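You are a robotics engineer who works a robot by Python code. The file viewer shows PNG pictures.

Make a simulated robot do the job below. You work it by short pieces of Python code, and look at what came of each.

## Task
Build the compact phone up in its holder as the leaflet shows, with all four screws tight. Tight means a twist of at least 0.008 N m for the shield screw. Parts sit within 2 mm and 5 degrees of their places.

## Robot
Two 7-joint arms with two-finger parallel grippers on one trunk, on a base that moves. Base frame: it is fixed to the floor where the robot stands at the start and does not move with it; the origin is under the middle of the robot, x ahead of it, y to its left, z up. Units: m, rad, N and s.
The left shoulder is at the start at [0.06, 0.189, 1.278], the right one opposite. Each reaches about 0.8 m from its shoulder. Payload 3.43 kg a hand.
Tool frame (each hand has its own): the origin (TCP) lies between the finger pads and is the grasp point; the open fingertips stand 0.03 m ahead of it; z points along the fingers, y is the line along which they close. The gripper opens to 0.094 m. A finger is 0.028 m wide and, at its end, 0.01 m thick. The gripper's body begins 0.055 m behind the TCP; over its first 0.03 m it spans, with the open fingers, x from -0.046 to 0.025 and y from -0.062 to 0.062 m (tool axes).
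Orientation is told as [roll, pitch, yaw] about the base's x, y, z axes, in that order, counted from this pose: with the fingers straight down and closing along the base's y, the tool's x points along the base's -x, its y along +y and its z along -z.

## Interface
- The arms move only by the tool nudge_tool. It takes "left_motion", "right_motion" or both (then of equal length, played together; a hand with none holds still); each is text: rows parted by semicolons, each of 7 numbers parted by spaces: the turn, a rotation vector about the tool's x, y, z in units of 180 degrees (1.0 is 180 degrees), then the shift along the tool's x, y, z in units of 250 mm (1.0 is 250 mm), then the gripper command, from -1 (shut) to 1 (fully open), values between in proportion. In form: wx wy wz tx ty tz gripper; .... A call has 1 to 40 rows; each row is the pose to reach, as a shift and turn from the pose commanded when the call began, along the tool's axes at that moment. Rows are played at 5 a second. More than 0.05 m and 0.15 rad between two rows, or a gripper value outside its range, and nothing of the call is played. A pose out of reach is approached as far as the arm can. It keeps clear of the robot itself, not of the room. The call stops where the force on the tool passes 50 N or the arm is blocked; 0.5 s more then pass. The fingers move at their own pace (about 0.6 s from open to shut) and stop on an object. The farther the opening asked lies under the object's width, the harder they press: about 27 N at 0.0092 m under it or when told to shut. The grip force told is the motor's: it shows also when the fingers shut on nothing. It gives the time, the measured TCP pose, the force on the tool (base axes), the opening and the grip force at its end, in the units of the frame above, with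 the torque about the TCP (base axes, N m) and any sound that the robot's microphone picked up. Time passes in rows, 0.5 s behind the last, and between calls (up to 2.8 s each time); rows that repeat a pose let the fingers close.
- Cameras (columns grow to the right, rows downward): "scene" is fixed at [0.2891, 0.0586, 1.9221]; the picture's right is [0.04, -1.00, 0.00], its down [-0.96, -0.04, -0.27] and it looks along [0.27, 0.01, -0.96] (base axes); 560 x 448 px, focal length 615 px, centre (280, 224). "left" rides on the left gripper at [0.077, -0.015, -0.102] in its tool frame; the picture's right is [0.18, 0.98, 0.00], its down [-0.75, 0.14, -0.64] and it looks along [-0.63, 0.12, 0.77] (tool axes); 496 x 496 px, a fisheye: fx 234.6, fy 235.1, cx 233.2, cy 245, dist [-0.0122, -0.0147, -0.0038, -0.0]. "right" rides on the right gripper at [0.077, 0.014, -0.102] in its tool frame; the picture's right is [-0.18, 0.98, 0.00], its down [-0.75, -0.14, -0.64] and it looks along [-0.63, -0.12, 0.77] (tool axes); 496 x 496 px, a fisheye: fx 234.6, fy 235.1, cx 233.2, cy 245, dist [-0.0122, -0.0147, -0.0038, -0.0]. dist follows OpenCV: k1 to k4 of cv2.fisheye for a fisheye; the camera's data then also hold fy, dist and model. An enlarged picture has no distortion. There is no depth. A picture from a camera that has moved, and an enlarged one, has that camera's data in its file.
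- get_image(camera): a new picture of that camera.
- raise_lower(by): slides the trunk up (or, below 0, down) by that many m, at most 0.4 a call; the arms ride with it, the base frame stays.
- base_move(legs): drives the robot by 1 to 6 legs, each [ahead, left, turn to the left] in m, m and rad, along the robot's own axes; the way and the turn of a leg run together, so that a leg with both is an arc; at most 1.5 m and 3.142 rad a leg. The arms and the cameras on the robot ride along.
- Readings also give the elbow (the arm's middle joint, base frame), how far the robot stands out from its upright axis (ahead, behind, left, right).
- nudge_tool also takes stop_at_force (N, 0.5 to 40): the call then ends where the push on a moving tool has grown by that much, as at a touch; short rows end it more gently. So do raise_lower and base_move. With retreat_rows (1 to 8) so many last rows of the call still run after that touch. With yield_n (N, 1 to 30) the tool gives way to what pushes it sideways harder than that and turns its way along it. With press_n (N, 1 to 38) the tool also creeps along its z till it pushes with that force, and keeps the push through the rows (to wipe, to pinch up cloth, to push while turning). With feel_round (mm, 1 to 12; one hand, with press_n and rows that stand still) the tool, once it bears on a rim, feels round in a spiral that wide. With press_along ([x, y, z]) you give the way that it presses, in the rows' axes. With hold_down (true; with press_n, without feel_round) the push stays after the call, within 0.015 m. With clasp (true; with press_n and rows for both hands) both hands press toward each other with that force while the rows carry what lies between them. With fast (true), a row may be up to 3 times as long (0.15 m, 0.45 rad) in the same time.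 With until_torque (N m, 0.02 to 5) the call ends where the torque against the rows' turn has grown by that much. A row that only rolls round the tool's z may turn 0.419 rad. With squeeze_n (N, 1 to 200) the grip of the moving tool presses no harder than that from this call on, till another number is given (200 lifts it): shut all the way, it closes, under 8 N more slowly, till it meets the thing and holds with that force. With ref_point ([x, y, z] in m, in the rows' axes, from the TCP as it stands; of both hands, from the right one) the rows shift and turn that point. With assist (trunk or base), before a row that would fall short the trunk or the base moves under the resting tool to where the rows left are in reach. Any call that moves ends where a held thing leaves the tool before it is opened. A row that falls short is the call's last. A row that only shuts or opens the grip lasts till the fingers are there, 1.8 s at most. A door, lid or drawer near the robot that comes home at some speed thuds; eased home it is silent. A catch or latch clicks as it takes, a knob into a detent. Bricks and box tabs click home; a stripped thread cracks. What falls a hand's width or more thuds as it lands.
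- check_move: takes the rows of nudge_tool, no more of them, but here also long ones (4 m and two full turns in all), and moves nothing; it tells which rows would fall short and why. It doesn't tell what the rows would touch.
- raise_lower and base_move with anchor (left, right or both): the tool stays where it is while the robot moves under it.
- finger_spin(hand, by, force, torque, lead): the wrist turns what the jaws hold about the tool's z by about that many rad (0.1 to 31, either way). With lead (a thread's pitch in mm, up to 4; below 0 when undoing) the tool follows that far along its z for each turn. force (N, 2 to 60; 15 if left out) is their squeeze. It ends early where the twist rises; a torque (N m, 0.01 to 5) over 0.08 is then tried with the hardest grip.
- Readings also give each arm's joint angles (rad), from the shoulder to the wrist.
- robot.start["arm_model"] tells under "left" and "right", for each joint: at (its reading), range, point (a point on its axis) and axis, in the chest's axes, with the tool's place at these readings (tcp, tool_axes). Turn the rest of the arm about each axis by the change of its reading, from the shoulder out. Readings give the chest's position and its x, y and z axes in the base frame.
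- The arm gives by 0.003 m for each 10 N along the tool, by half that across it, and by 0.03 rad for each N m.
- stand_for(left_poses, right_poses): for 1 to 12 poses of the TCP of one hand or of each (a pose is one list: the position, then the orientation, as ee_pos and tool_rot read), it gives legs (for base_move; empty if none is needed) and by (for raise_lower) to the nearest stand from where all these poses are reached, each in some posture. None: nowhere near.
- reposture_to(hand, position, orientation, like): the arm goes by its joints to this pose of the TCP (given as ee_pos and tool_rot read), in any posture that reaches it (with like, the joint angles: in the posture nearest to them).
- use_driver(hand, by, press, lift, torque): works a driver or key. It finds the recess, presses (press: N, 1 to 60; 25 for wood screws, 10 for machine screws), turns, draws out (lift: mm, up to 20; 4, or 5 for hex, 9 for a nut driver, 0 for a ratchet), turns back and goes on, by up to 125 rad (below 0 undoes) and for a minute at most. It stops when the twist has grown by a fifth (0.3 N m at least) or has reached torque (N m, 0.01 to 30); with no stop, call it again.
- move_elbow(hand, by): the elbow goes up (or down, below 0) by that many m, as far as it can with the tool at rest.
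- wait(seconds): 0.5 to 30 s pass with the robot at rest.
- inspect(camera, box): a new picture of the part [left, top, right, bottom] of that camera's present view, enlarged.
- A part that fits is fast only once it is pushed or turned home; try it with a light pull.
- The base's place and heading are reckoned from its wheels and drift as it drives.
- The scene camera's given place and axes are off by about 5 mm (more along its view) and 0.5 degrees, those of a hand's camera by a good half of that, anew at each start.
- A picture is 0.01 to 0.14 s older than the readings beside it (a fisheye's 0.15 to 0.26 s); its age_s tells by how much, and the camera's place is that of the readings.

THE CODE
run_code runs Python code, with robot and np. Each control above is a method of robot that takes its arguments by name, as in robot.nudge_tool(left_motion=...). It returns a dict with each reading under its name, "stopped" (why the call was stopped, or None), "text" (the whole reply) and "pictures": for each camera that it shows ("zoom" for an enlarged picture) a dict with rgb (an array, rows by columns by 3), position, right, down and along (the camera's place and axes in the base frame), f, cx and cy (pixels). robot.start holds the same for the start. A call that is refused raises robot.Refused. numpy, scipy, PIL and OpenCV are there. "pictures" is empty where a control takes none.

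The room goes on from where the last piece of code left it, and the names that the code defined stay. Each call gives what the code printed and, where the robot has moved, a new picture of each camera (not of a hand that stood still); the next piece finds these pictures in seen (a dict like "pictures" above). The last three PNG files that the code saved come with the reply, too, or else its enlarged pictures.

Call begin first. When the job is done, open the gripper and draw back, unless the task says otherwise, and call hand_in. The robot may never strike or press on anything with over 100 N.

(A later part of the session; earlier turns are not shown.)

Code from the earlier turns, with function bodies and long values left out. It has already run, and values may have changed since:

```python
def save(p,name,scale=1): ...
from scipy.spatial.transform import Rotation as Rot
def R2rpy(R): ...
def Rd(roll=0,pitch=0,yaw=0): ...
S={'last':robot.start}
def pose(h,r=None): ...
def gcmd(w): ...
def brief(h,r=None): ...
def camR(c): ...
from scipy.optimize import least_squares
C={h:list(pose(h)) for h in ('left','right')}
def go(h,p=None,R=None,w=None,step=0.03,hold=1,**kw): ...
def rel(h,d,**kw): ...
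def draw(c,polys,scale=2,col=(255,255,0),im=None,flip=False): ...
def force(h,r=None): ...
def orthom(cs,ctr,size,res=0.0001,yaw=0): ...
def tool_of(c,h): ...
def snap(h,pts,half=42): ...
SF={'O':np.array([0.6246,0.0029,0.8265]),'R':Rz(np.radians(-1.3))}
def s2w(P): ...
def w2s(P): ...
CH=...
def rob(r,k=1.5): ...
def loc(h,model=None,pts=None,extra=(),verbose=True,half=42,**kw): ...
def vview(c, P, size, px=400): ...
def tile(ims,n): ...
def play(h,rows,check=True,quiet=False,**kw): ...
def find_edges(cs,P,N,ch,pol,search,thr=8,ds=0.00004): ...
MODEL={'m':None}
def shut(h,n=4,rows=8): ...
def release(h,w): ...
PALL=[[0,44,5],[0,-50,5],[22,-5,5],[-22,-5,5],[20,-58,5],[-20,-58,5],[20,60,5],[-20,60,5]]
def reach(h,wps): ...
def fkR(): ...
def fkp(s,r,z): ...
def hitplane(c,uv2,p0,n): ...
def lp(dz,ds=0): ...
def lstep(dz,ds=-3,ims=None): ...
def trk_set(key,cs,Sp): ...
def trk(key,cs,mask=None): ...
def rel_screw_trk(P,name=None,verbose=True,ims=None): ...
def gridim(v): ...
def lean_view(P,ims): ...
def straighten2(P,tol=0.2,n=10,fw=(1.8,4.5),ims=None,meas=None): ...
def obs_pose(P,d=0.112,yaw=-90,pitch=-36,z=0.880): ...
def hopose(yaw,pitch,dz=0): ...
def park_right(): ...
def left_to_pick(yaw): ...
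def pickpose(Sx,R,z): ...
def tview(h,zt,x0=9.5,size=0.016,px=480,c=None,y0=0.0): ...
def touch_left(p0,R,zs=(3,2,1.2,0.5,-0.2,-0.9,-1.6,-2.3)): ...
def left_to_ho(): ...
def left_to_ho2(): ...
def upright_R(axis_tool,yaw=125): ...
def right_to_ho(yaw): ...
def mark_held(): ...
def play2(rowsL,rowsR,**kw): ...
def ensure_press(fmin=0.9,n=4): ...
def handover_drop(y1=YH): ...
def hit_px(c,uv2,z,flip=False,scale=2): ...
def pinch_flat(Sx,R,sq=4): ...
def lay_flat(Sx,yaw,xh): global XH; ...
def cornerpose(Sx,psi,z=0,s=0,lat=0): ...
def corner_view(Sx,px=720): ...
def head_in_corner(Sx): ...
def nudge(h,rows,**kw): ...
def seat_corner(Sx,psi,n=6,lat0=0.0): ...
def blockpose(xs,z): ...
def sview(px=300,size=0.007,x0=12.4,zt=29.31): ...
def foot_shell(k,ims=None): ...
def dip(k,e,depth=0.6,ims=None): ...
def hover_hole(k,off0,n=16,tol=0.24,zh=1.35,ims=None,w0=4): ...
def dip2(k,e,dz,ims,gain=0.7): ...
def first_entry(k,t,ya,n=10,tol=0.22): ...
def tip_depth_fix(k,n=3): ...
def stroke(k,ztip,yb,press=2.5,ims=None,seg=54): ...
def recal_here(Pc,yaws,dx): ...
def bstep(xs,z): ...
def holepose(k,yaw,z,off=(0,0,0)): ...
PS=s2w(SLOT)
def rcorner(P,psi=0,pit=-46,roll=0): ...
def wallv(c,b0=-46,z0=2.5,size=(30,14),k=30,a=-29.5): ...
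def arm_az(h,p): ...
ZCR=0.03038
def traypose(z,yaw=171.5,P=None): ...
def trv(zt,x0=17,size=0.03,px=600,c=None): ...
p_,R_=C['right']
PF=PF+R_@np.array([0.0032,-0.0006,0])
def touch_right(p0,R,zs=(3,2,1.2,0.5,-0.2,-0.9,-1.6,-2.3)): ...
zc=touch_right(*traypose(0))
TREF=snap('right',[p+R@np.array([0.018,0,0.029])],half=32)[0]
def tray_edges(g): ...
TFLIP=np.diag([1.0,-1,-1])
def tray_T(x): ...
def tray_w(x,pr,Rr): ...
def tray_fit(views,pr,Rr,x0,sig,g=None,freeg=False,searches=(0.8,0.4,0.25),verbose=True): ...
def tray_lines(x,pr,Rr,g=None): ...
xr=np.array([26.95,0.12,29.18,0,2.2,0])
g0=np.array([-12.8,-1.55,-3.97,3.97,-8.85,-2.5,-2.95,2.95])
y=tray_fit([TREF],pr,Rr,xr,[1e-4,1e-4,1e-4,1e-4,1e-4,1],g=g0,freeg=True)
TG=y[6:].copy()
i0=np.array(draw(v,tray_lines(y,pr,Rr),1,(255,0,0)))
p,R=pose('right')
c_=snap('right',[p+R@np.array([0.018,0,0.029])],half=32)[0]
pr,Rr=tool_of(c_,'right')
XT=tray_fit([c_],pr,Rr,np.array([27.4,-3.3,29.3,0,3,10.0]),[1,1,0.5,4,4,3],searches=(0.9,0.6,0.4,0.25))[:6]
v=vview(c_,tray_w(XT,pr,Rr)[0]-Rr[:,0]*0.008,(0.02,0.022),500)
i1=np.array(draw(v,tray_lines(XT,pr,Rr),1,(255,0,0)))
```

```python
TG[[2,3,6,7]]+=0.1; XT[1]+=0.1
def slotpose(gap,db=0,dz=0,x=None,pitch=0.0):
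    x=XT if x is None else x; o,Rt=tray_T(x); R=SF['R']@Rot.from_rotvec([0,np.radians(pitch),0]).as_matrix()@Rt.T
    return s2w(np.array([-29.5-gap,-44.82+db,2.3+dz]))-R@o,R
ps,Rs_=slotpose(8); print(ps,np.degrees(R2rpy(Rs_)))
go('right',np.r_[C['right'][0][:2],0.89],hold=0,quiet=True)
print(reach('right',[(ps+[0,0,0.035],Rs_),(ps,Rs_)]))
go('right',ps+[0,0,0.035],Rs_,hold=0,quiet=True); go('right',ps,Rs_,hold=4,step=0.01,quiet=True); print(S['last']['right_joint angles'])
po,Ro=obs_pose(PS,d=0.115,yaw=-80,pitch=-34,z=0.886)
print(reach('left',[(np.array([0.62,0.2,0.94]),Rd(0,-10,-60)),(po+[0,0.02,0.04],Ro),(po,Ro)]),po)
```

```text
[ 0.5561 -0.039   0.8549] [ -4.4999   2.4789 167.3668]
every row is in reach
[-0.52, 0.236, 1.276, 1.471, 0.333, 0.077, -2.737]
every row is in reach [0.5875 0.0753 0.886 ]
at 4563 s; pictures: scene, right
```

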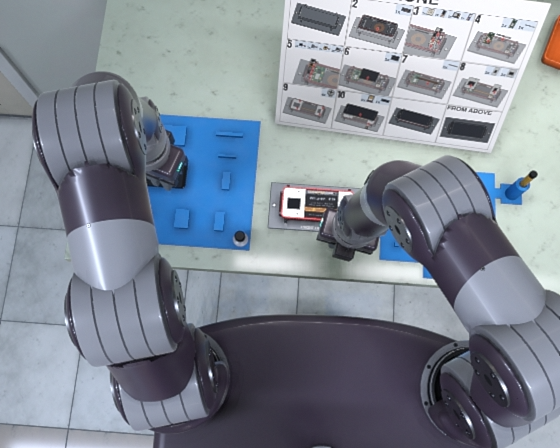

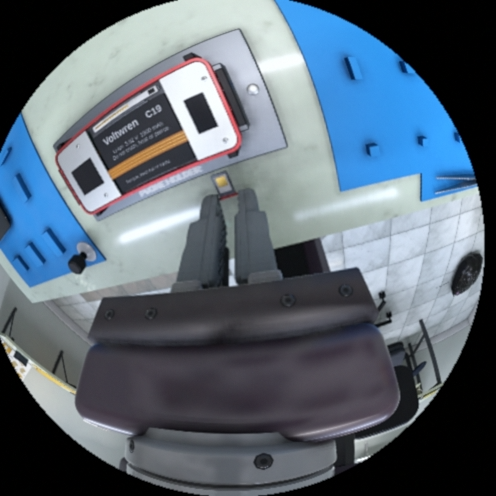

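```python
go('left',np.array([0.62,0.2,0.94]),Rd(0,-10,-60),w=0.08,hold=0,quiet=True)
go('left',po+[0,0.03,0.03],Ro,hold=0,quiet=True); go('left',po,Ro,hold=3,step=0.01,quiet=True); print(S['last']['left_joint angles'],force('left'),force('right'))
def tray_meas(both=True,sig=(0.5,0.3,0.6,2,2,1),ims=None,verbose=True):
    global XT
    p,R=C['right']; o,Rt=tray_w(XT,p,R); Pm=o-Rt[:,0]*0.007
    c1=loc('right',MODEL['m'],pts=PALL,extra=[Pm],verbose=False); pr,Rr=tool_of(c1[-1],'right'); views=[c1[-1]]
    if both:
        c2=loc('left',MODEL['m'],pts=PALL,extra=[Pm],verbose=verbose); views.append(c2[-1])
    x=tray_fit(views,pr,Rr,XT,sig,verbose=verbose)[:6]; o,Rt=tray_w(x,pr,Rr)
    e=w2s(o)-[-29.5,-44.82,2.3]; a=np.degrees(Rot.from_matrix(SF['R'].T@Rt).as_rotvec())
    if ims is not None:
        sl_=[s2w(np.array([-29.5,b_,z_])) for b_,z_ in ((-39.2,0.83),(-50.45,0.83),(-50.45,2.58),(-39.2,2.58),(-39.2,0.83))]
        for c in views:
            v=vview(c,o-Rt[:,0]*0.005,(0.028,0.02),560); v['rgb']=np.uint8(255*(v['rgb']/255.)**0.7); v['rgb']=np.array(draw(v,[sl_],1,(0,255,0))); ims.append(np.array(draw(v,tray_lines(x,pr,Rr),1,(255,255,0))))
    return x,e,a
ims=[]; x_,e,a=tray_meas(ims=ims); print(e.round(2),a.round(2))
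save(tile(ims,2),'t.png')
```

```text
[-0.003, 0.089, 1.524, 1.306, 1.415, 0.588, -2.737] [-0.01 -0.16 -0.04] [-0.15 -0.02  0.19]
loc n 185 inl 184 med 0.027 e [ 0.03 -0.01 -0.18] [-0.39 -0.3  -0.27]
x [27.91 -3.2  27.69 -3.88  1.66 10.84] inl [(89, 96), (26, 46)] sd [0.01 0.02 0.02 0.19 0.18 0.12]
[-10.08   0.45   0.89] [ 0.09 -1.34  0.05]
at 4568 s; pictures: scene, left, t.png
```

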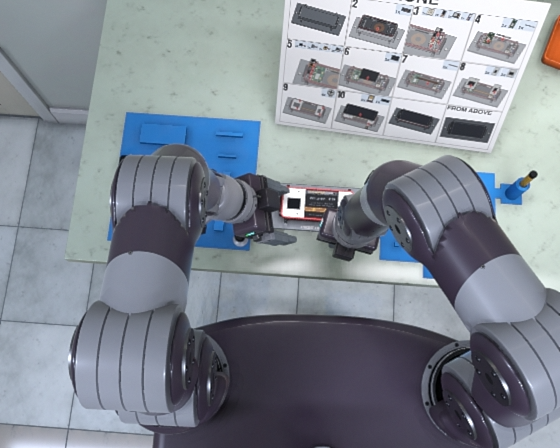

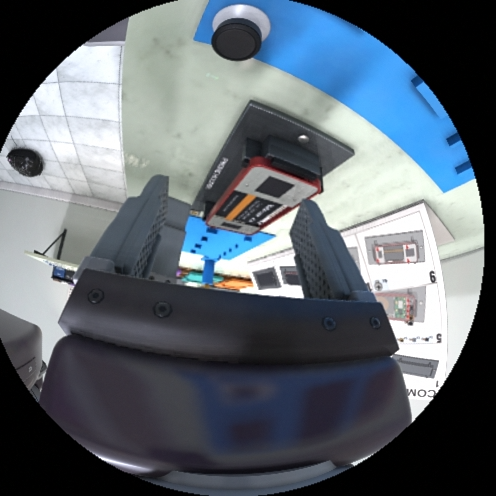

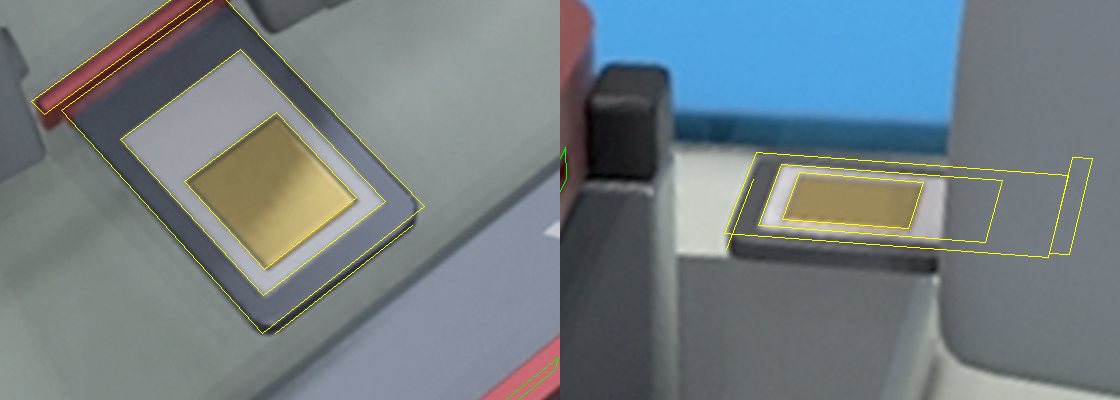

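```python
XT=x_.copy()
OFFS=[np.array([2.08,-0.45,-0.89])]   # command minus actual, shell mm
def tray_go(gap,dz=0.0,db=0.0,off=None,rows=5,pre=None):
    off=np.mean(OFFS[-8:],0) if off is None else off
    p,R=slotpose(gap-off[0],db+off[1],dz+off[2])
    L_=[] if pre is None else [(p+SF['R']@np.array(q)*1e-3,R,-1.0) for q in pre]
    play('right',L_+[(p,R,-1.0)]*rows,check=False,quiet=True); return np.array([-gap,db,dz])+off
for gap in (5,3,2,1.5,1.5):
    cmd=tray_go(gap); ims=[]; x_,e,a=tray_meas(both=(gap<=2),sig=(0.3,0.3,0.3 if gap<=2 else 0.01,1,1,1),ims=ims,verbose=False); OFFS.append(cmd-e); print(gap,e.round(2),a.round(2),x_.round(2),force('right'))
print(np.array(OFFS).round(2),S['last']['right_joint angles'])
save(tile(ims,2),'t.png')
```

```text
5 [-5.01 -0.04 -0.37] [-0.4   0.06  0.11] [27.92 -3.2  27.69 -4.28  1.87 10.9 ] [-0.04 -0.28 -0.04]
3 [-3.14  0.31 -0.19] [-0.38 -0.08  0.03] [27.88 -3.17 27.69 -4.27  1.75 10.82] [ 0.19  0.01 -0.31]
2 [-2.07 -0.33  0.08] [ 0.2  -0.45  0.07] [27.9  -3.2  27.64 -3.66  1.44 10.87] [ 0.02  0.15 -0.11]
1.5 [-1.13  0.01  0.44] [-0.21 -0.57  0.  ] [27.92 -3.18 27.53 -4.06  1.17 10.82] [-0.17  0.11  0.07]
1.5 [-1.16  0.01  0.4 ] [ 0.13 -0.56 -0.03] [27.91 -3.18 27.56 -3.73  1.19 10.79] [0.08 0.18 0.03]
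[[ 2.08 -0.45 -0.89]
 [ 2.09 -0.41 -0.52]
 [ 2.23 -0.74 -0.51]
 [ 2.2  -0.21 -0.73]
 [ 1.78 -0.46 -1.1 ]
 [ 1.73 -0.46 -1.15]] [-0.496, 0.257, 1.278, 1.415, 0.276, 0.129, -2.702]
at 4574 s; pictures: scene, right, t.png
```

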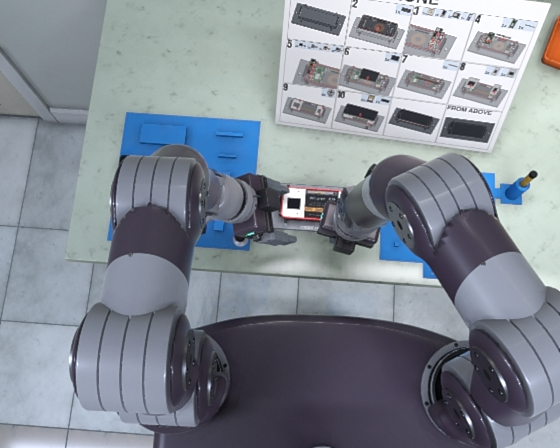

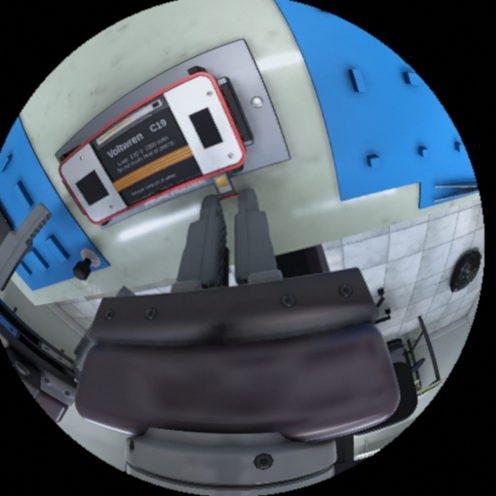

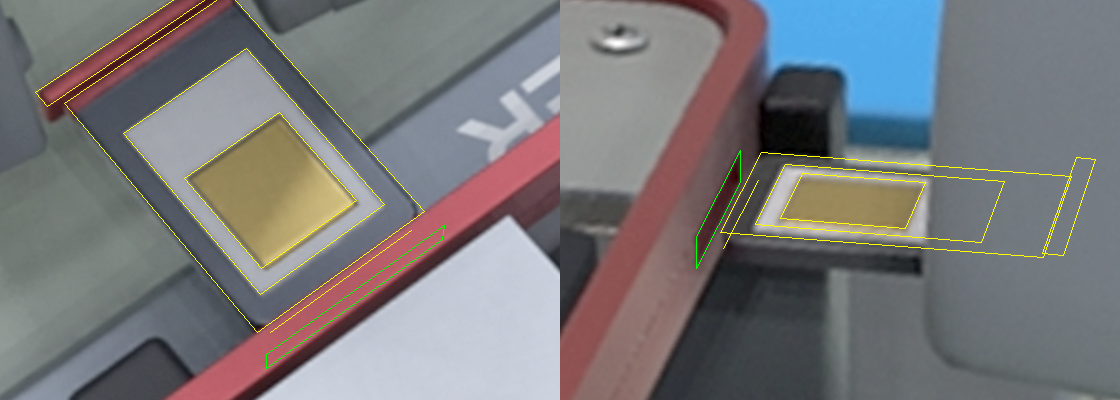

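```python
def img_edges(c,P_,T_,search,thr=3,pol=None,Wt=None):
    vdir=P_-c['position']; vdir/=np.linalg.norm(vdir,axis=1)[:,None]; M_=np.cross(T_,vdir); M_/=np.linalg.norm(M_,axis=1)[:,None]
    return M_
def tray_fit(views,pr,Rr,x0,sig,g=None,freeg=False,searches=(0.5,0.3,0.2),verbose=True):
    g=TG if g is None else g; y0=np.r_[x0,g]; y=y0.copy(); sg=np.r_[sig,[1.0 if freeg else 1e-5]*8]
    def mod(y):
        o,R=tray_w(y[:6],pr,Rr); P_,N_=tray_edges(y[6:]); return o+P_@R.T*1e-3,N_@R.T,np.cross(N_@R.T,R[:,2]),P_
    for se in searches:
        P_,N_,T_,Pl=mod(y); ob=[]
        for iv,c in enumerate(views):
            M_=img_edges(c,P_,T_,se); M_*=np.sign((M_*N_).sum(1))[:,None]
            d,ok,_=find_edges([c],P_,M_,['lum']*48+['blue']*48,[-1]*48+[1]*48,se*1e-3,4)
            if iv==1: ok&=Pl[:,0]>-9.0
            ob.append((d,ok))
        def res(y):
            P_,N_,T_,_=mod(y); o=[]
            for c,(d,ok) in zip(views,ob):
                m=np.cross(T_[ok],d[ok]@camR(c).T); m/=np.linalg.norm(m,axis=1)[:,None]; o.append(((P_[ok]-c['position'])*m).sum(1))
            return o
        s=least_squares(lambda y:np.r_[rob(np.concatenate(res(y))/(max(se/6,0.05)*1e-3)),(y-y0)/sg],y); y=s.x
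    if verbose: print('x',y[:6].round(2),'inl',[(int((abs(r)<8e-5).sum()),len(r)) for r in res(y)],'sd',np.sqrt(np.diag(np.linalg.inv(s.jac.T@s.jac)))[:6].round(2))
    return y
pr,Rr=tool_of(TREF,'right')
y=tray_fit([TREF],pr,Rr,np.array([26.95,0.22,29.18,0,2.2,-0.25]),[1e-4,1e-4,1e-4,1e-4,1e-4,1],freeg=True); print((y[6:]-TG).round(2)); TG=y[6:].copy()
ims=[]; x_,e,a=tray_meas(ims=ims); print(e.round(2),a.round(2))
ims=[]; x_,e,a=tray_meas(ims=ims); print(e.round(2),a.round(2))
save(ims[1],'t.png',2)
```

```text
x [26.95  0.22 29.18  0.    2.2  -0.25] inl [(96, 96)] sd [0.   0.   0.   0.   0.   0.15]
[-0.    0.   -0.   -0.    0.11  0.12  0.14 -0.09]
loc n 195 inl 195 med 0.027 e [ 0.05  0.01 -0.15] [-0.29 -0.28 -0.21]
x [27.82 -3.2  27.85 -5.09  1.76 10.88] inl [(96, 96), (48, 55)] sd [0.01 0.02 0.02 0.16 0.19 0.14]
[-1.22  0.06  0.1 ] [-1.18  0.12  0.06]
loc n 190 inl 188 med 0.025 e [ 0.04  0.   -0.15] [-0.28 -0.31 -0.25]
x [27.83 -3.2  27.86 -5.16  1.86 10.89] inl [(96, 96), (46, 53)] sd [0.01 0.02 0.02 0.16 0.19 0.15]
[-1.22  0.06  0.1 ] [-1.24  0.22  0.07]
at 4574 s; pictures: t.png
```

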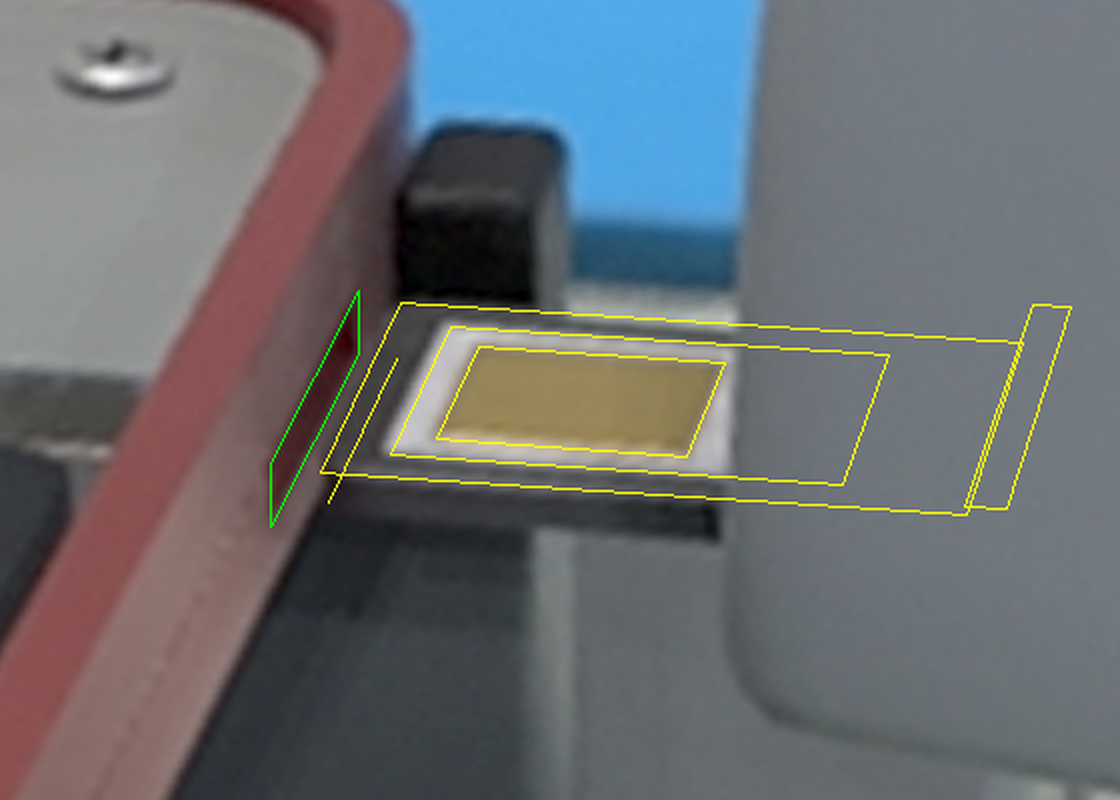

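```python
XT=np.array([27.83,-3.2,27.86,-4.75,1.8,10.88])
OFFS=[np.array([2.05,-0.45,-0.72])]*2
for gap in (1.6,1.2,0.9,0.7):
    cmd=tray_go(gap); ims=[]; x_,e,a=tray_meas(sig=(0.3,0.3,0.3,1,1,1),ims=ims,verbose=False); OFFS.append(cmd-e); print(gap,e.round(2),a.round(2),x_.round(2),force('right'))
print(np.array(OFFS).round(2))
save(tile(ims,2),'t.png')
```

```text
1.6 [-1.14  0.35  0.38] [-0.66 -0.19  0.02] [27.85 -3.18 27.72 -5.05  1.5  10.81] [-0.05  0.15  0.04]
1.2 [-1.26  0.27  0.28] [-0.78  0.04  0.1 ] [27.84 -3.19 27.77 -5.19  1.7  10.89] [-0.27 -0.11 -0.14]
0.9 [-1.29  0.28  0.25] [-0.72 -0.07  0.08] [27.8  -3.18 27.77 -5.13  1.6  10.88] [ 0.27  0.02 -0.05]
0.7 [-0.32 -0.36 -0.42] [-0.78 -0.44 -0.01] [27.84 -3.2  27.75 -5.15  1.22 10.84] [ 0.24  0.16 -0.21]
[[ 2.05 -0.45 -0.72]
 [ 2.05 -0.45 -0.72]
 [ 1.59 -0.8  -1.1 ]
 [ 1.95 -0.84 -1.13]
 [ 2.3  -0.92 -1.17]
 [ 1.61 -0.33 -0.54]]
at 4578 s; pictures: scene, t.png
```

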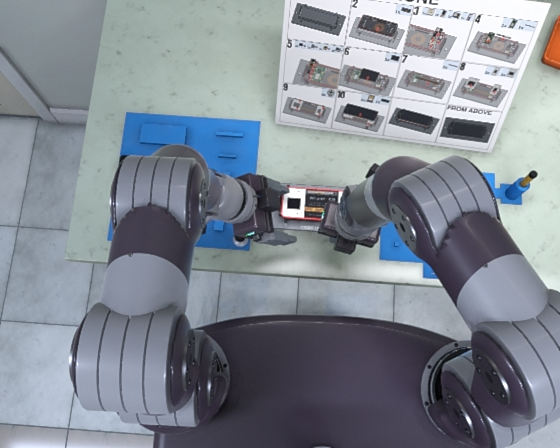

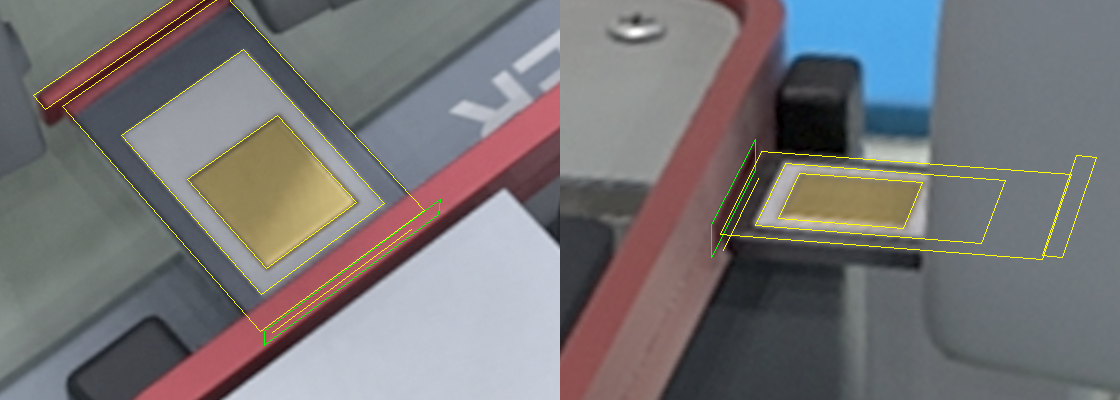

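```python
XT=np.array([27.83,-3.19,27.77,-5.1,1.55,10.86])
def tray_try(depth=0.55):
    cmd=tray_go(1.4,rows=4); x_,e,a=tray_meas(sig=(0.3,0.3,0.3,1,1,1),verbose=False); OFFS.append(cmd-e); print('back',e.round(2),x_.round(2))
    cmd=tray_go(-depth,pre=[(-1.2,0,0),(-0.6,0,0)]); ims=[]; x_,e,a=tray_meas(sig=(0.3,0.3,0.3,1,1,1),ims=ims,verbose=False); f=force('right'); print('in',e.round(2),a.round(2),x_.round(2),f)
    if abs(f[0])<1.0: OFFS.append(cmd-e)
    return x_,e,f,ims
for j_ in range(3):
    x_,e,f,ims=tray_try()
    if e[0]>0.2 and abs(f[0])<2 or np.abs(x_-XT)[[0,2]].max()>0.4: break
save(tile(ims,2),'t.png')
```

```text
back [-1.36 -0.27 -0.3 ] [27.85 -3.22 27.8  -5.13  1.56 10.9 ]
in [-0.18  0.56 -0.77] [-0.34 -0.49 -0.19] [27.84 -3.2  27.71 -5.14  1.06 10.78] [-0.67  0.08 -0.05]
back [-2.22 -0.03 -0.1 ] [27.85 -3.23 27.81 -5.33  1.37 10.91]
in [ 0.29  0.35 -0.16] [-0.36 -0.16 -0.06] [27.82 -3.22 27.8  -5.18  1.33 10.85] [-0.15 -0.25 -0.12]
at 4583 s; pictures: scene, t.png
```

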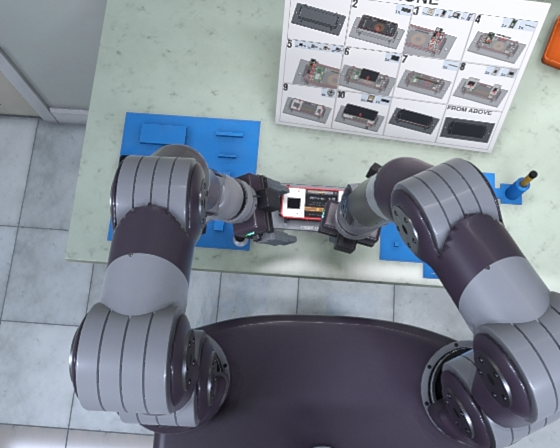

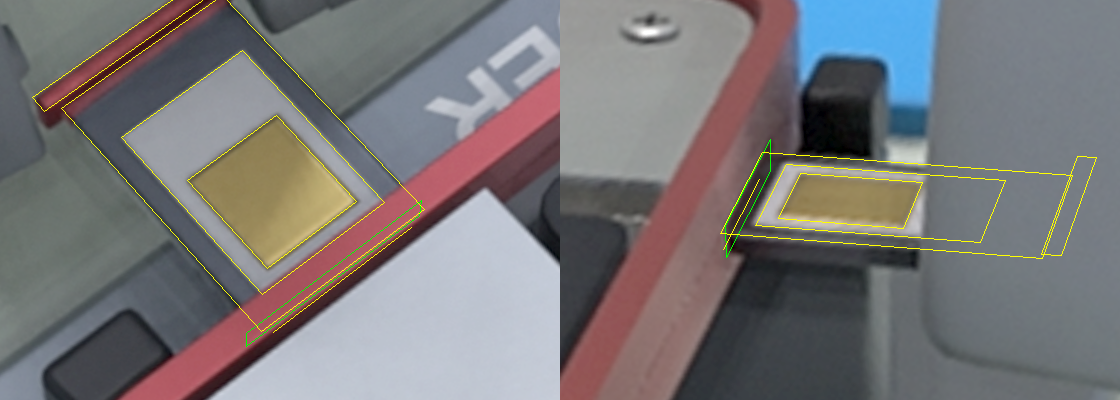

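```python
def tray_meas2(ims=None):
    # hand-based estimate (features are going out of sight)
    p,R=C['right']; o,Rt=tray_w(XT,p,R); Pm=o-Rt[:,0]*0.007
    c1=loc('right',MODEL['m'],pts=PALL,extra=[Pm],verbose=False); pr,Rr=tool_of(c1[-1],'right'); o,Rt=tray_w(XT,pr,Rr)
    if ims is not None:
        v=vview(c1[-1],o-Rt[:,0]*0.009,(0.024,0.02),420); v['rgb']=np.uint8(255*(v['rgb']/255.)**0.7); ims.append(np.array(draw(v,tray_lines(XT,pr,Rr),1,(255,255,0))))
    return w2s(o)-[-29.5,-44.82,2.3]
ims=[]
for dep in (1.3,2.1,3.0,4.0):
    cmd=tray_go(-dep,rows=4); e=tray_meas2(ims); f=force('right'); print(dep,e.round(2),f)
    if np.linalg.norm(f)<1: OFFS.append(cmd-e)
    if abs(f[0])>2.5: break
save(tile(ims,2),'t.png')
```

```text
1.3 [ 1.32 -0.39  0.04] [ 0.31 -0.34  0.06]
2.1 [ 2.24 -0.01  0.25] [ 0.21 -0.18  0.32]
3.0 [ 3.29 -0.4  -0.05] [0.19 0.11 0.01]
4.0 [ 4.22 -0.09  0.25] [-0.1   0.19  0.14]
at 4587 s; pictures: scene, right, t.png
```

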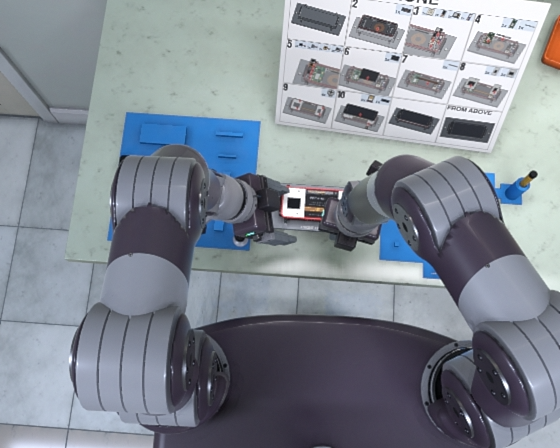

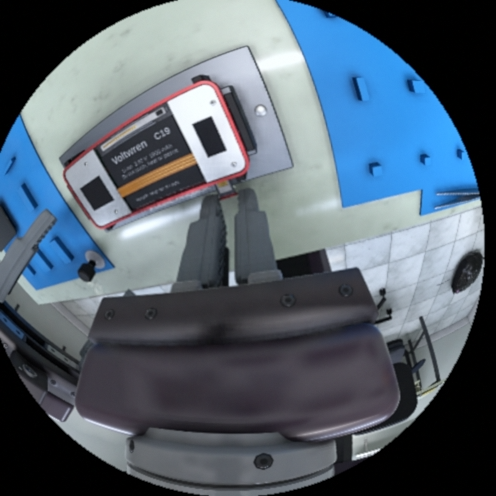

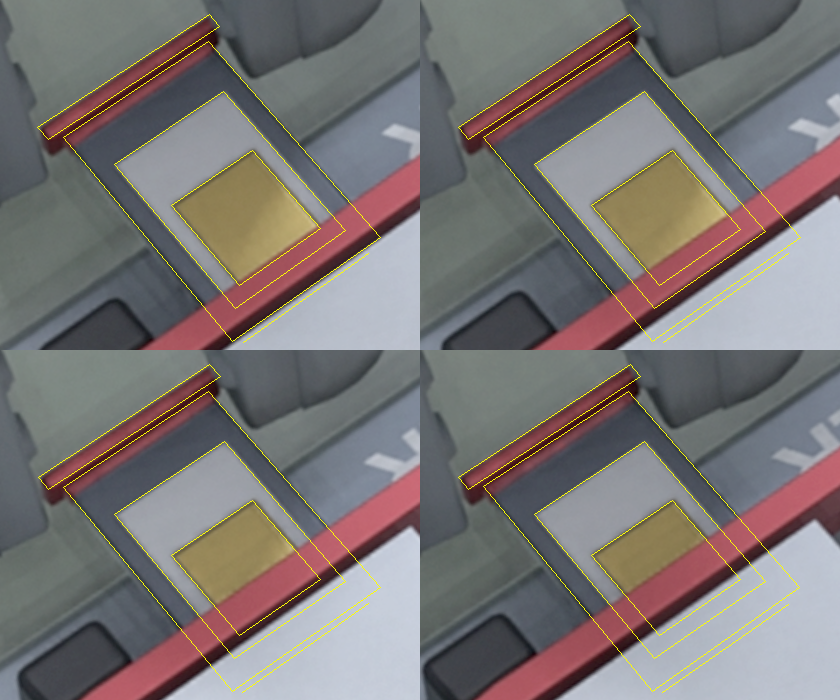

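```python
ims=[]
for dep in (5.2,6.5,7.8,9.0,9.8):
    cmd=tray_go(-dep,rows=4); e=tray_meas2(ims); f=force('right'); print(dep,e.round(2),f)
    if np.linalg.norm(f)<1: OFFS.append(cmd-e)
    if np.linalg.norm(f)>2.5: break
c2=loc('left',MODEL['m'],pts=PALL,extra=[PS],verbose=False); v=vview(c2[-1],PS+[-0.004,0,0],(0.036,0.03),420); ims.append(v['rgb'])
save(tile(ims,3),'t.png')
```

```text
5.2 [ 5.06  0.23 -0.39] [-0.39  0.21  0.71]
6.5 [ 5.96  0.43 -0.26] [-0.05 -0.07 -0.16]
7.8 [ 7.39  0.46 -0.05] [-0.3  -1.07  0.08]
9.0 [8.26 0.43 0.1 ] [-0.53 -1.01 -0.53]
9.8 [ 9.3  -0.09  0.02] [ 0.01 -0.1  -0.57]
at 4591 s; pictures: scene, right, t.png
```

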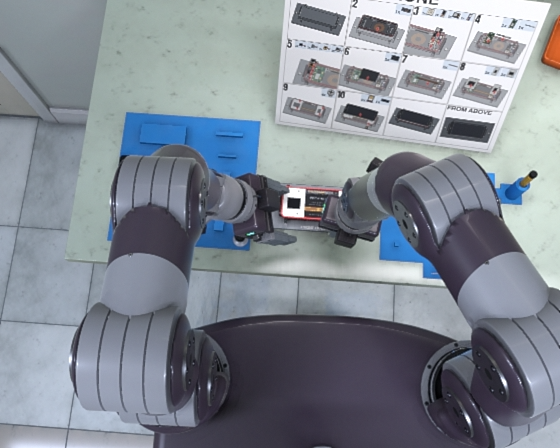

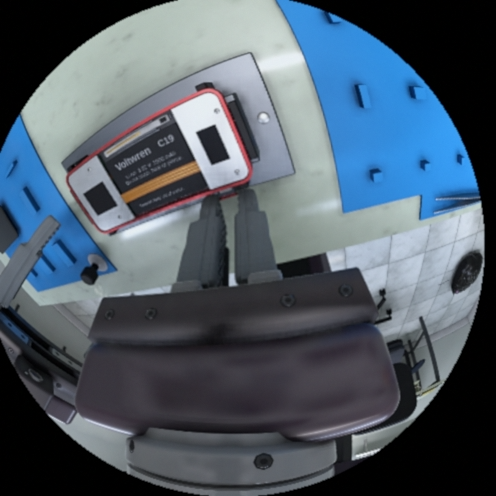

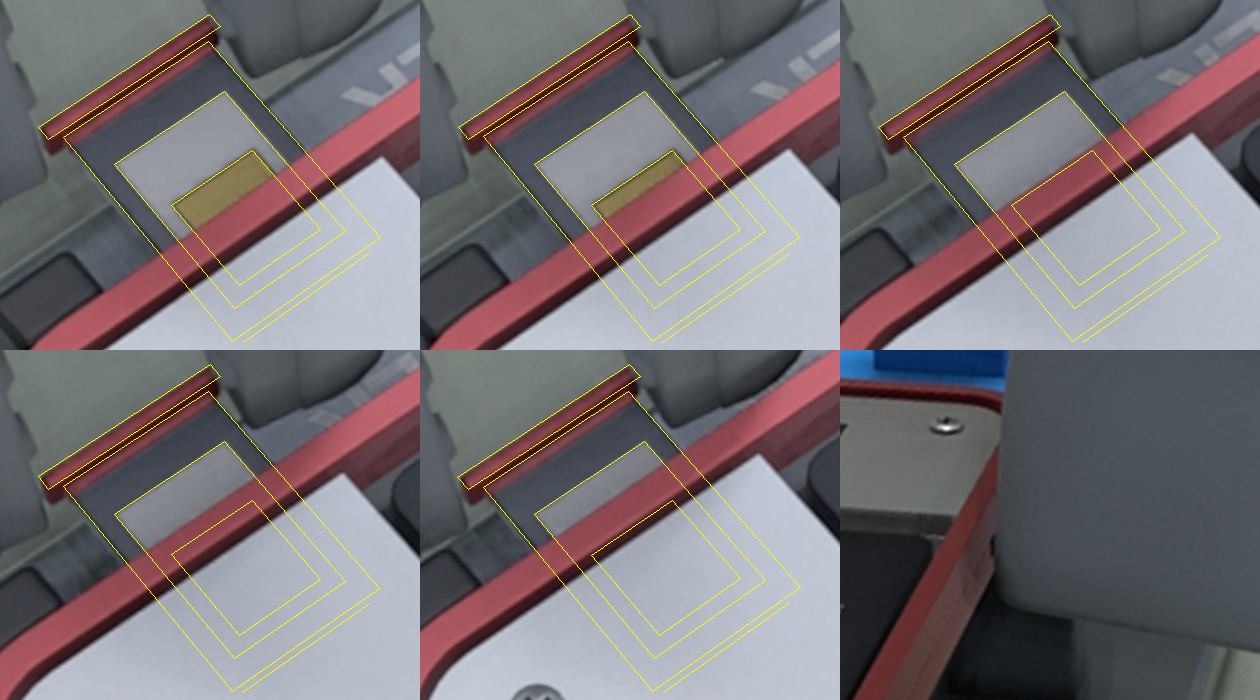

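```python
ims=[]
cmd=tray_go(-10.5,rows=4); e=tray_meas2(ims); print(e.round(2),force('right'))
release('right',0.017); tray_meas2(ims)
p_,R_=C['right']; go('right',p_-SF['R'][:,0]*0.012,R_,hold=3,step=0.003,quiet=True)
c1=loc('right',MODEL['m'],pts=PALL,extra=[PS],verbose=False); ims.append(vview(c1[-1],PS+[-0.004,0,0],(0.024,0.02),420)['rgb'])
c2=loc('left',MODEL['m'],pts=PALL,extra=[PS],verbose=False); v=vview(c2[-1],PS+[-0.004,0,0],(0.024,0.02),420); ims.append(v['rgb'])
save(tile(ims,2),'t.png')
```

```text
[10.18  0.18 -0.36] [-0.41  0.05  0.94]
right at [ 0.5776 -0.0408  0.8549] [ -5.2   1.1 167.5] err [-2.3 -0.1  1.3] [-0.3 -0.1 -0. ] F [0.17, -0.09, 0.18] w 0.0166 gf 0.0
at 4595 s; pictures: scene, right, t.png
```

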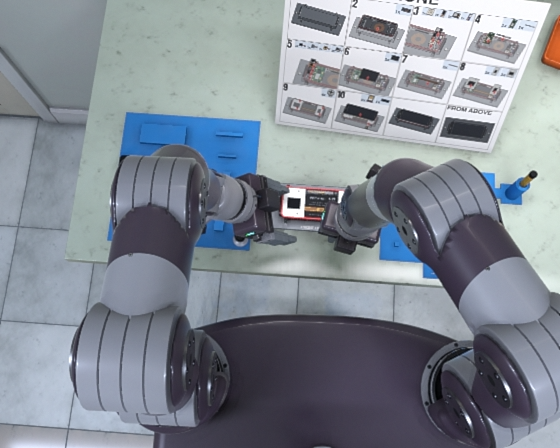

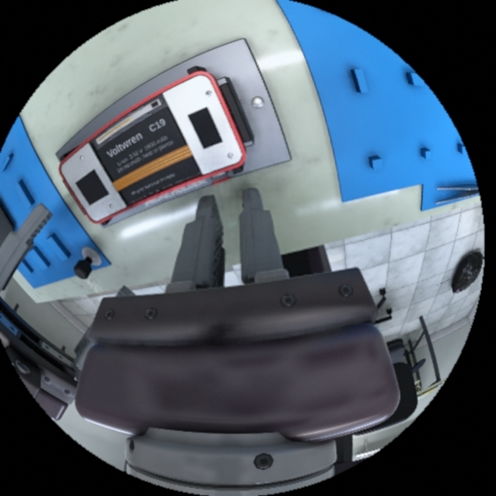

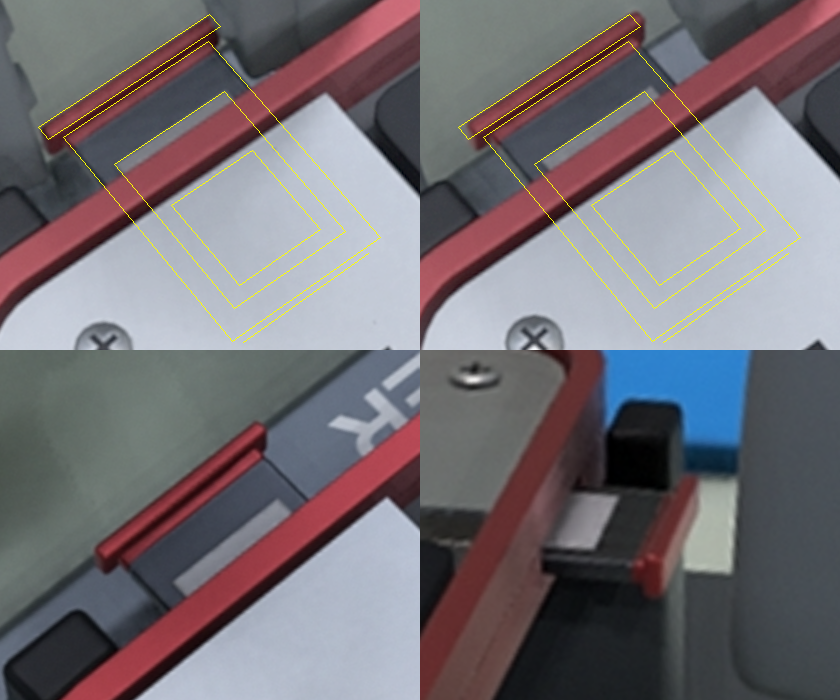

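```python
Rp=SF['R']@Rd(0,0,180); EP=np.array([0.0135,0,ZCR])
def pushpose(a_,b_=-40.8,z_=-1.3):
    off=np.mean(OFFS[-8:],0); return s2w(np.array([a_,b_,z_])+off)-Rp@EP,Rp
def push_meas(ims=None):
    c1=loc('right',MODEL['m'],pts=PALL,extra=[PS],verbose=False); pr,Rr=tool_of(c1[-1],'right')
    if ims is not None: ims.append(vview(c1[-1],PS+[-0.002,0,0],(0.028,0.02),420)['rgb'])
    return w2s(pr+Rr@EP)
go('right',*pushpose(-43),hold=1,quiet=True); shut('right',15,rows=5); print(S['last']['right_joint angles'])
ims=[]; print(push_meas(ims).round(2))
for a_ in (-38,-36.5,-35,-33.8,-32.6,-31.8):
    p_,R_=pushpose(a_); go('right',p_,R_,hold=4,step=0.001,quiet=True,check=False); f=force('right'); print(a_,push_meas(ims).round(2),f,S['last'].get('sound'))
    if abs(f[0])>3.5: break
c2=loc('left',MODEL['m'],pts=PALL,extra=[PS],verbose=False); v=vview(c2[-1],PS+[-0.002,0,0],(0.028,0.02),420); ims.append(v['rgb'])
save(tile(ims[-6:],3),'t.png')
```

```text
right at [ 0.5691 -0.0364  0.8549] [  0.    0.  178.4] err [-1.7  1.7 -1.6] [-0.2  0.  -0.1] F [0.1, -0.15, 0.15] w 0.0 gf 0.2
[-0.525, 0.346, 1.171, 1.41, -0.014, 0.215, -2.573]
[-43.31 -40.65  -1.68]
-38 [-38.34 -40.87  -1.53] [ 0.03  0.04 -0.04] None
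-36.5 [-37.38 -40.51  -1.3 ] [-0.07 -0.06  0.19] None
-35 [-35.48 -40.65  -1.88] [0.48 0.02 0.2 ] None
-33.8 [-34.69 -40.3   -1.56] [-0.07  0.18 -0.1 ] None
-32.6 [-32.95 -40.52  -2.05] [ 0.16 -0.26  0.02] None
-31.8 [-32.14 -40.86  -1.41] [-0.02 -0.02 -0.18] None
at 4606 s; pictures: scene, right, t.png
```

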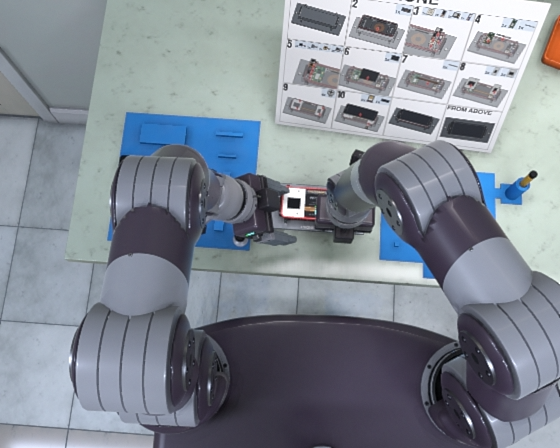

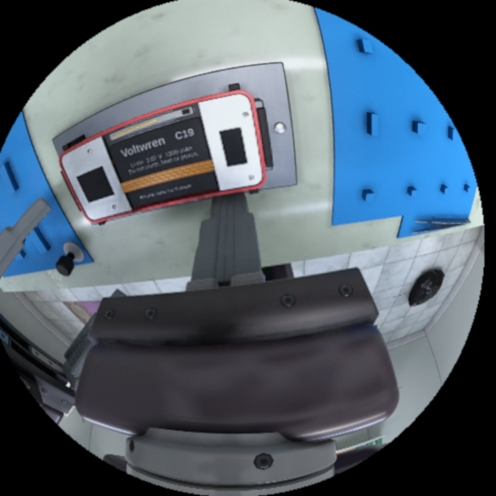

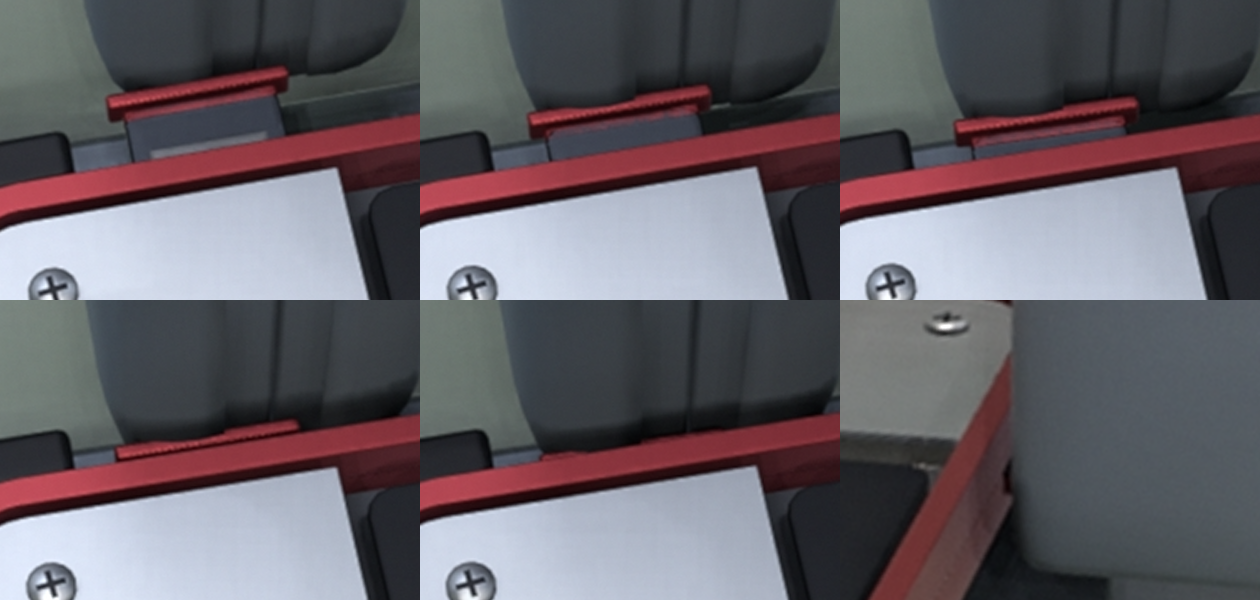

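```python
ims=[]
for a_ in (-31.1,-30.6,-30.1,-29.7,-29.3,-28.9,-28.5,-28.1):
    p_,R_=pushpose(a_); r=go('right',p_,R_,hold=4,step=0.001,quiet=True,check=False); f=force('right'); print(a_,push_meas(ims).round(2),f,[l for l in r['text'].split('\n') if 'sound' in l.lower()])
    if abs(f[0])>5: break
go('right',*pushpose(-45),hold=3,step=0.004,quiet=True)
c2=loc('left',MODEL['m'],pts=PALL,extra=[PS],verbose=False); v=vview(c2[-1],PS+[-0.002,0,0],(0.02,0.016),640)
save(np.uint8(255*(v['rgb']/255.)**0.7),'t.png')
```

```text
-31.1 [-31.38 -40.42  -1.31] [ 0.19 -0.04  0.18] []
-30.6 [-31.36 -40.41  -1.31] [ 0.23 -0.07 -0.1 ] []
-30.1 [-31.   -40.22  -1.97] [-1.43 -0.34  0.06] []
-29.7 [-30.96 -40.66  -1.95] [-2.76  0.83 -0.31] []
-29.3 [-30.96 -40.71  -1.87] [-2.78  0.54 -0.31] []
-28.9 [-30.94 -40.71  -1.87] [-4.1   0.33 -0.24] []
-28.5 [-30.94 -40.71  -1.85] [-4.4   0.17 -0.15] []
-28.1 [-30.94 -40.71  -1.86] [-4.19 -0.01  0.02] []
at 4617 s; pictures: scene, right, t.png
```

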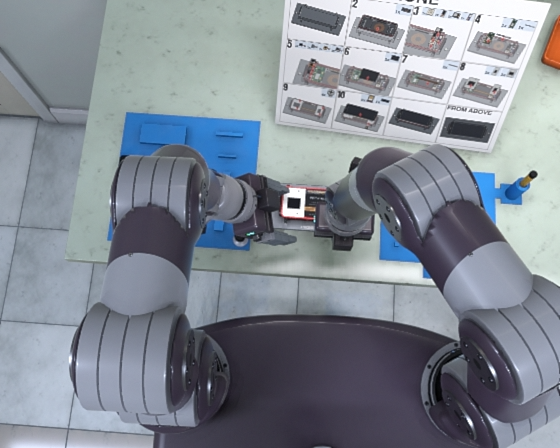

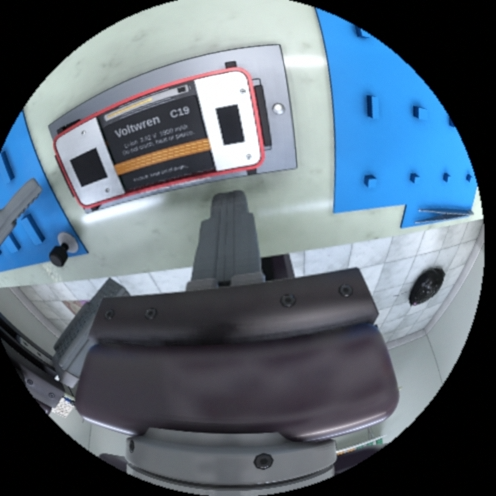

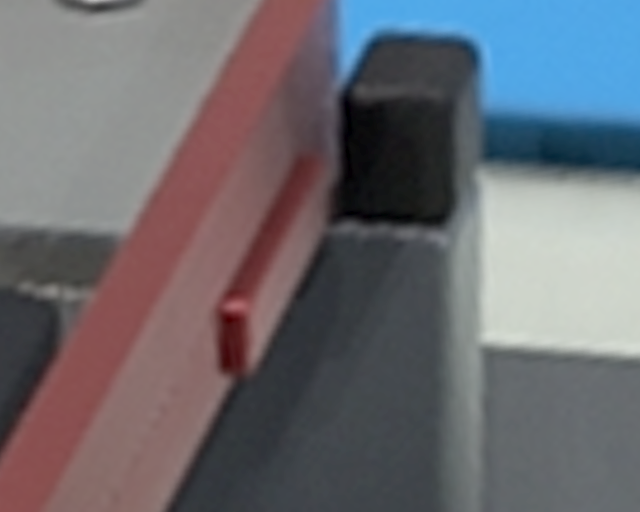

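```python
go('right',*pushpose(-33),hold=1,step=0.004,quiet=True)
for a_ in (-31,-30,-29.2,-28.6,-28.1,-27.6,-27.1,-26.6):
    p_,R_=pushpose(a_); r=go('right',p_,R_,hold=4,step=0.001,quiet=True,check=False); f=force('right'); print(a_,push_meas().round(2),f,[l for l in r['text'].split('\n') if 'sound' in l.lower() or 'click' in l.lower()])
    if abs(f[0])>6.5: break
go('right',*pushpose(-45),hold=3,step=0.004,quiet=True)
c2=loc('left',MODEL['m'],pts=PALL,extra=[PS,s2w(np.array([0,66,0]))],verbose=True); v=vview(c2[-2],PS+[-0.002,0,0],(0.02,0.016),500)
v2=vview(c2,s2w(np.array([0,62,0])),(0.09,0.045),800)
save(np.uint8(255*(v['rgb']/255.)**0.7),'t.png'); save(np.uint8(255*(v2['rgb']/255.)**0.7),'t2.png')
```

```text
-31 [-31.96 -40.18  -1.84] [0.16 0.13 0.02] []
-30 [-31.02 -40.29  -1.39] [-1.3  -0.47  0.59] []
-29.2 [-31.   -40.51  -1.64] [-2.54  0.09 -0.51] []
-28.6 [-30.94 -40.48  -1.7 ] [-4.41 -0.15 -0.19] []
-28.1 [-30.94 -40.49  -1.63] [-4.32 -0.1   0.01] []
-27.6 [-30.89 -40.65  -1.59] [-6.39  2.09  0.  ] []
-27.1 [-30.91 -40.7   -1.64] [-6.76  1.92 -0.28] []
loc n 196 inl 192 med 0.024 e [ 0.07  0.02 -0.16] [-1.09 -0.26 -0.53]
at 4627 s; pictures: scene, t.png, t2.png
```

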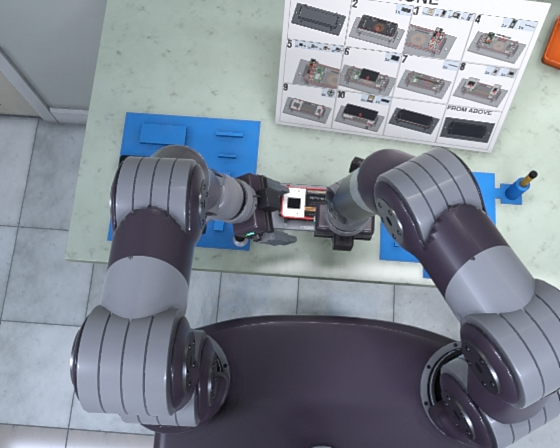

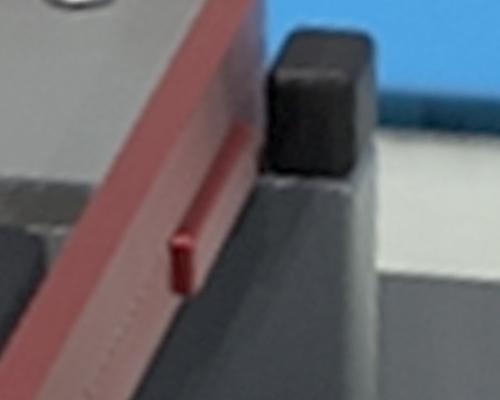

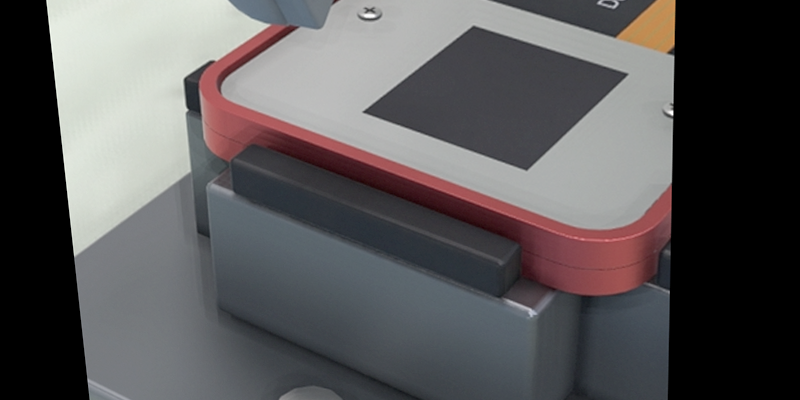

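```python
go('right',C['right'][0]+[0,0,0.06],hold=0,quiet=True)
go('right',np.array([0.60,-0.22,0.94]),Rd(0,0,90),w=0.08,hold=0,quiet=True)
```

```text
at 4632 s; pictures: scene, right
```

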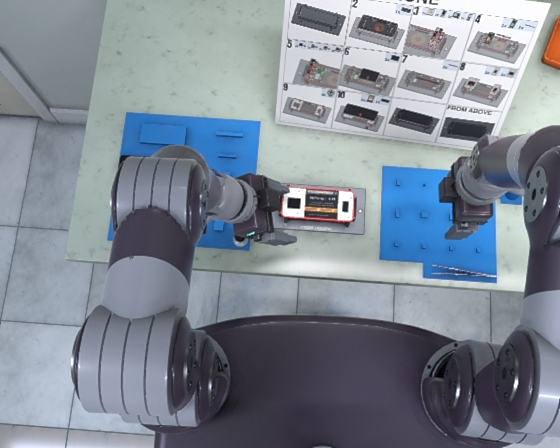

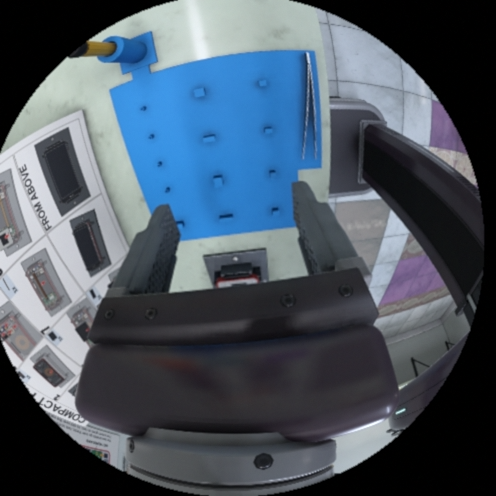

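```python
go('left',po+[0,0.03,0.04],Ro,hold=0,quiet=True)
go('left',np.array([0.62,0.16,0.94]),Rd(0,-10,-60),hold=0,quiet=True); print(S['last']['left_joint angles'])
go('left',np.array([0.624,-0.045,0.895]),Rd(0,0,-91.6),w=0.09,hold=4,quiet=True); print(S['last']['left_joint angles'])
c1=loc('left',MODEL['m'],pts=PALL,verbose=True)
im=orthom(c1,s2w(np.array([0,0,5.4])),(0.072,0.142),res=0.0001,yaw=np.radians(-1.6)); save(im,'t.png')
```

```text
[0.009, 0.257, 0.785, 1.838, 0.735, 0.227, -1.765]
[-0.628, 0.794, 0.311, 1.682, -0.003, 0.353, -0.963]
loc n 232 inl 231 med 0.022 e [ 0.07 -0.13 -0.22] [-0.99  0.12 -0.64]
at 4637 s; pictures: scene, left, t.png
```

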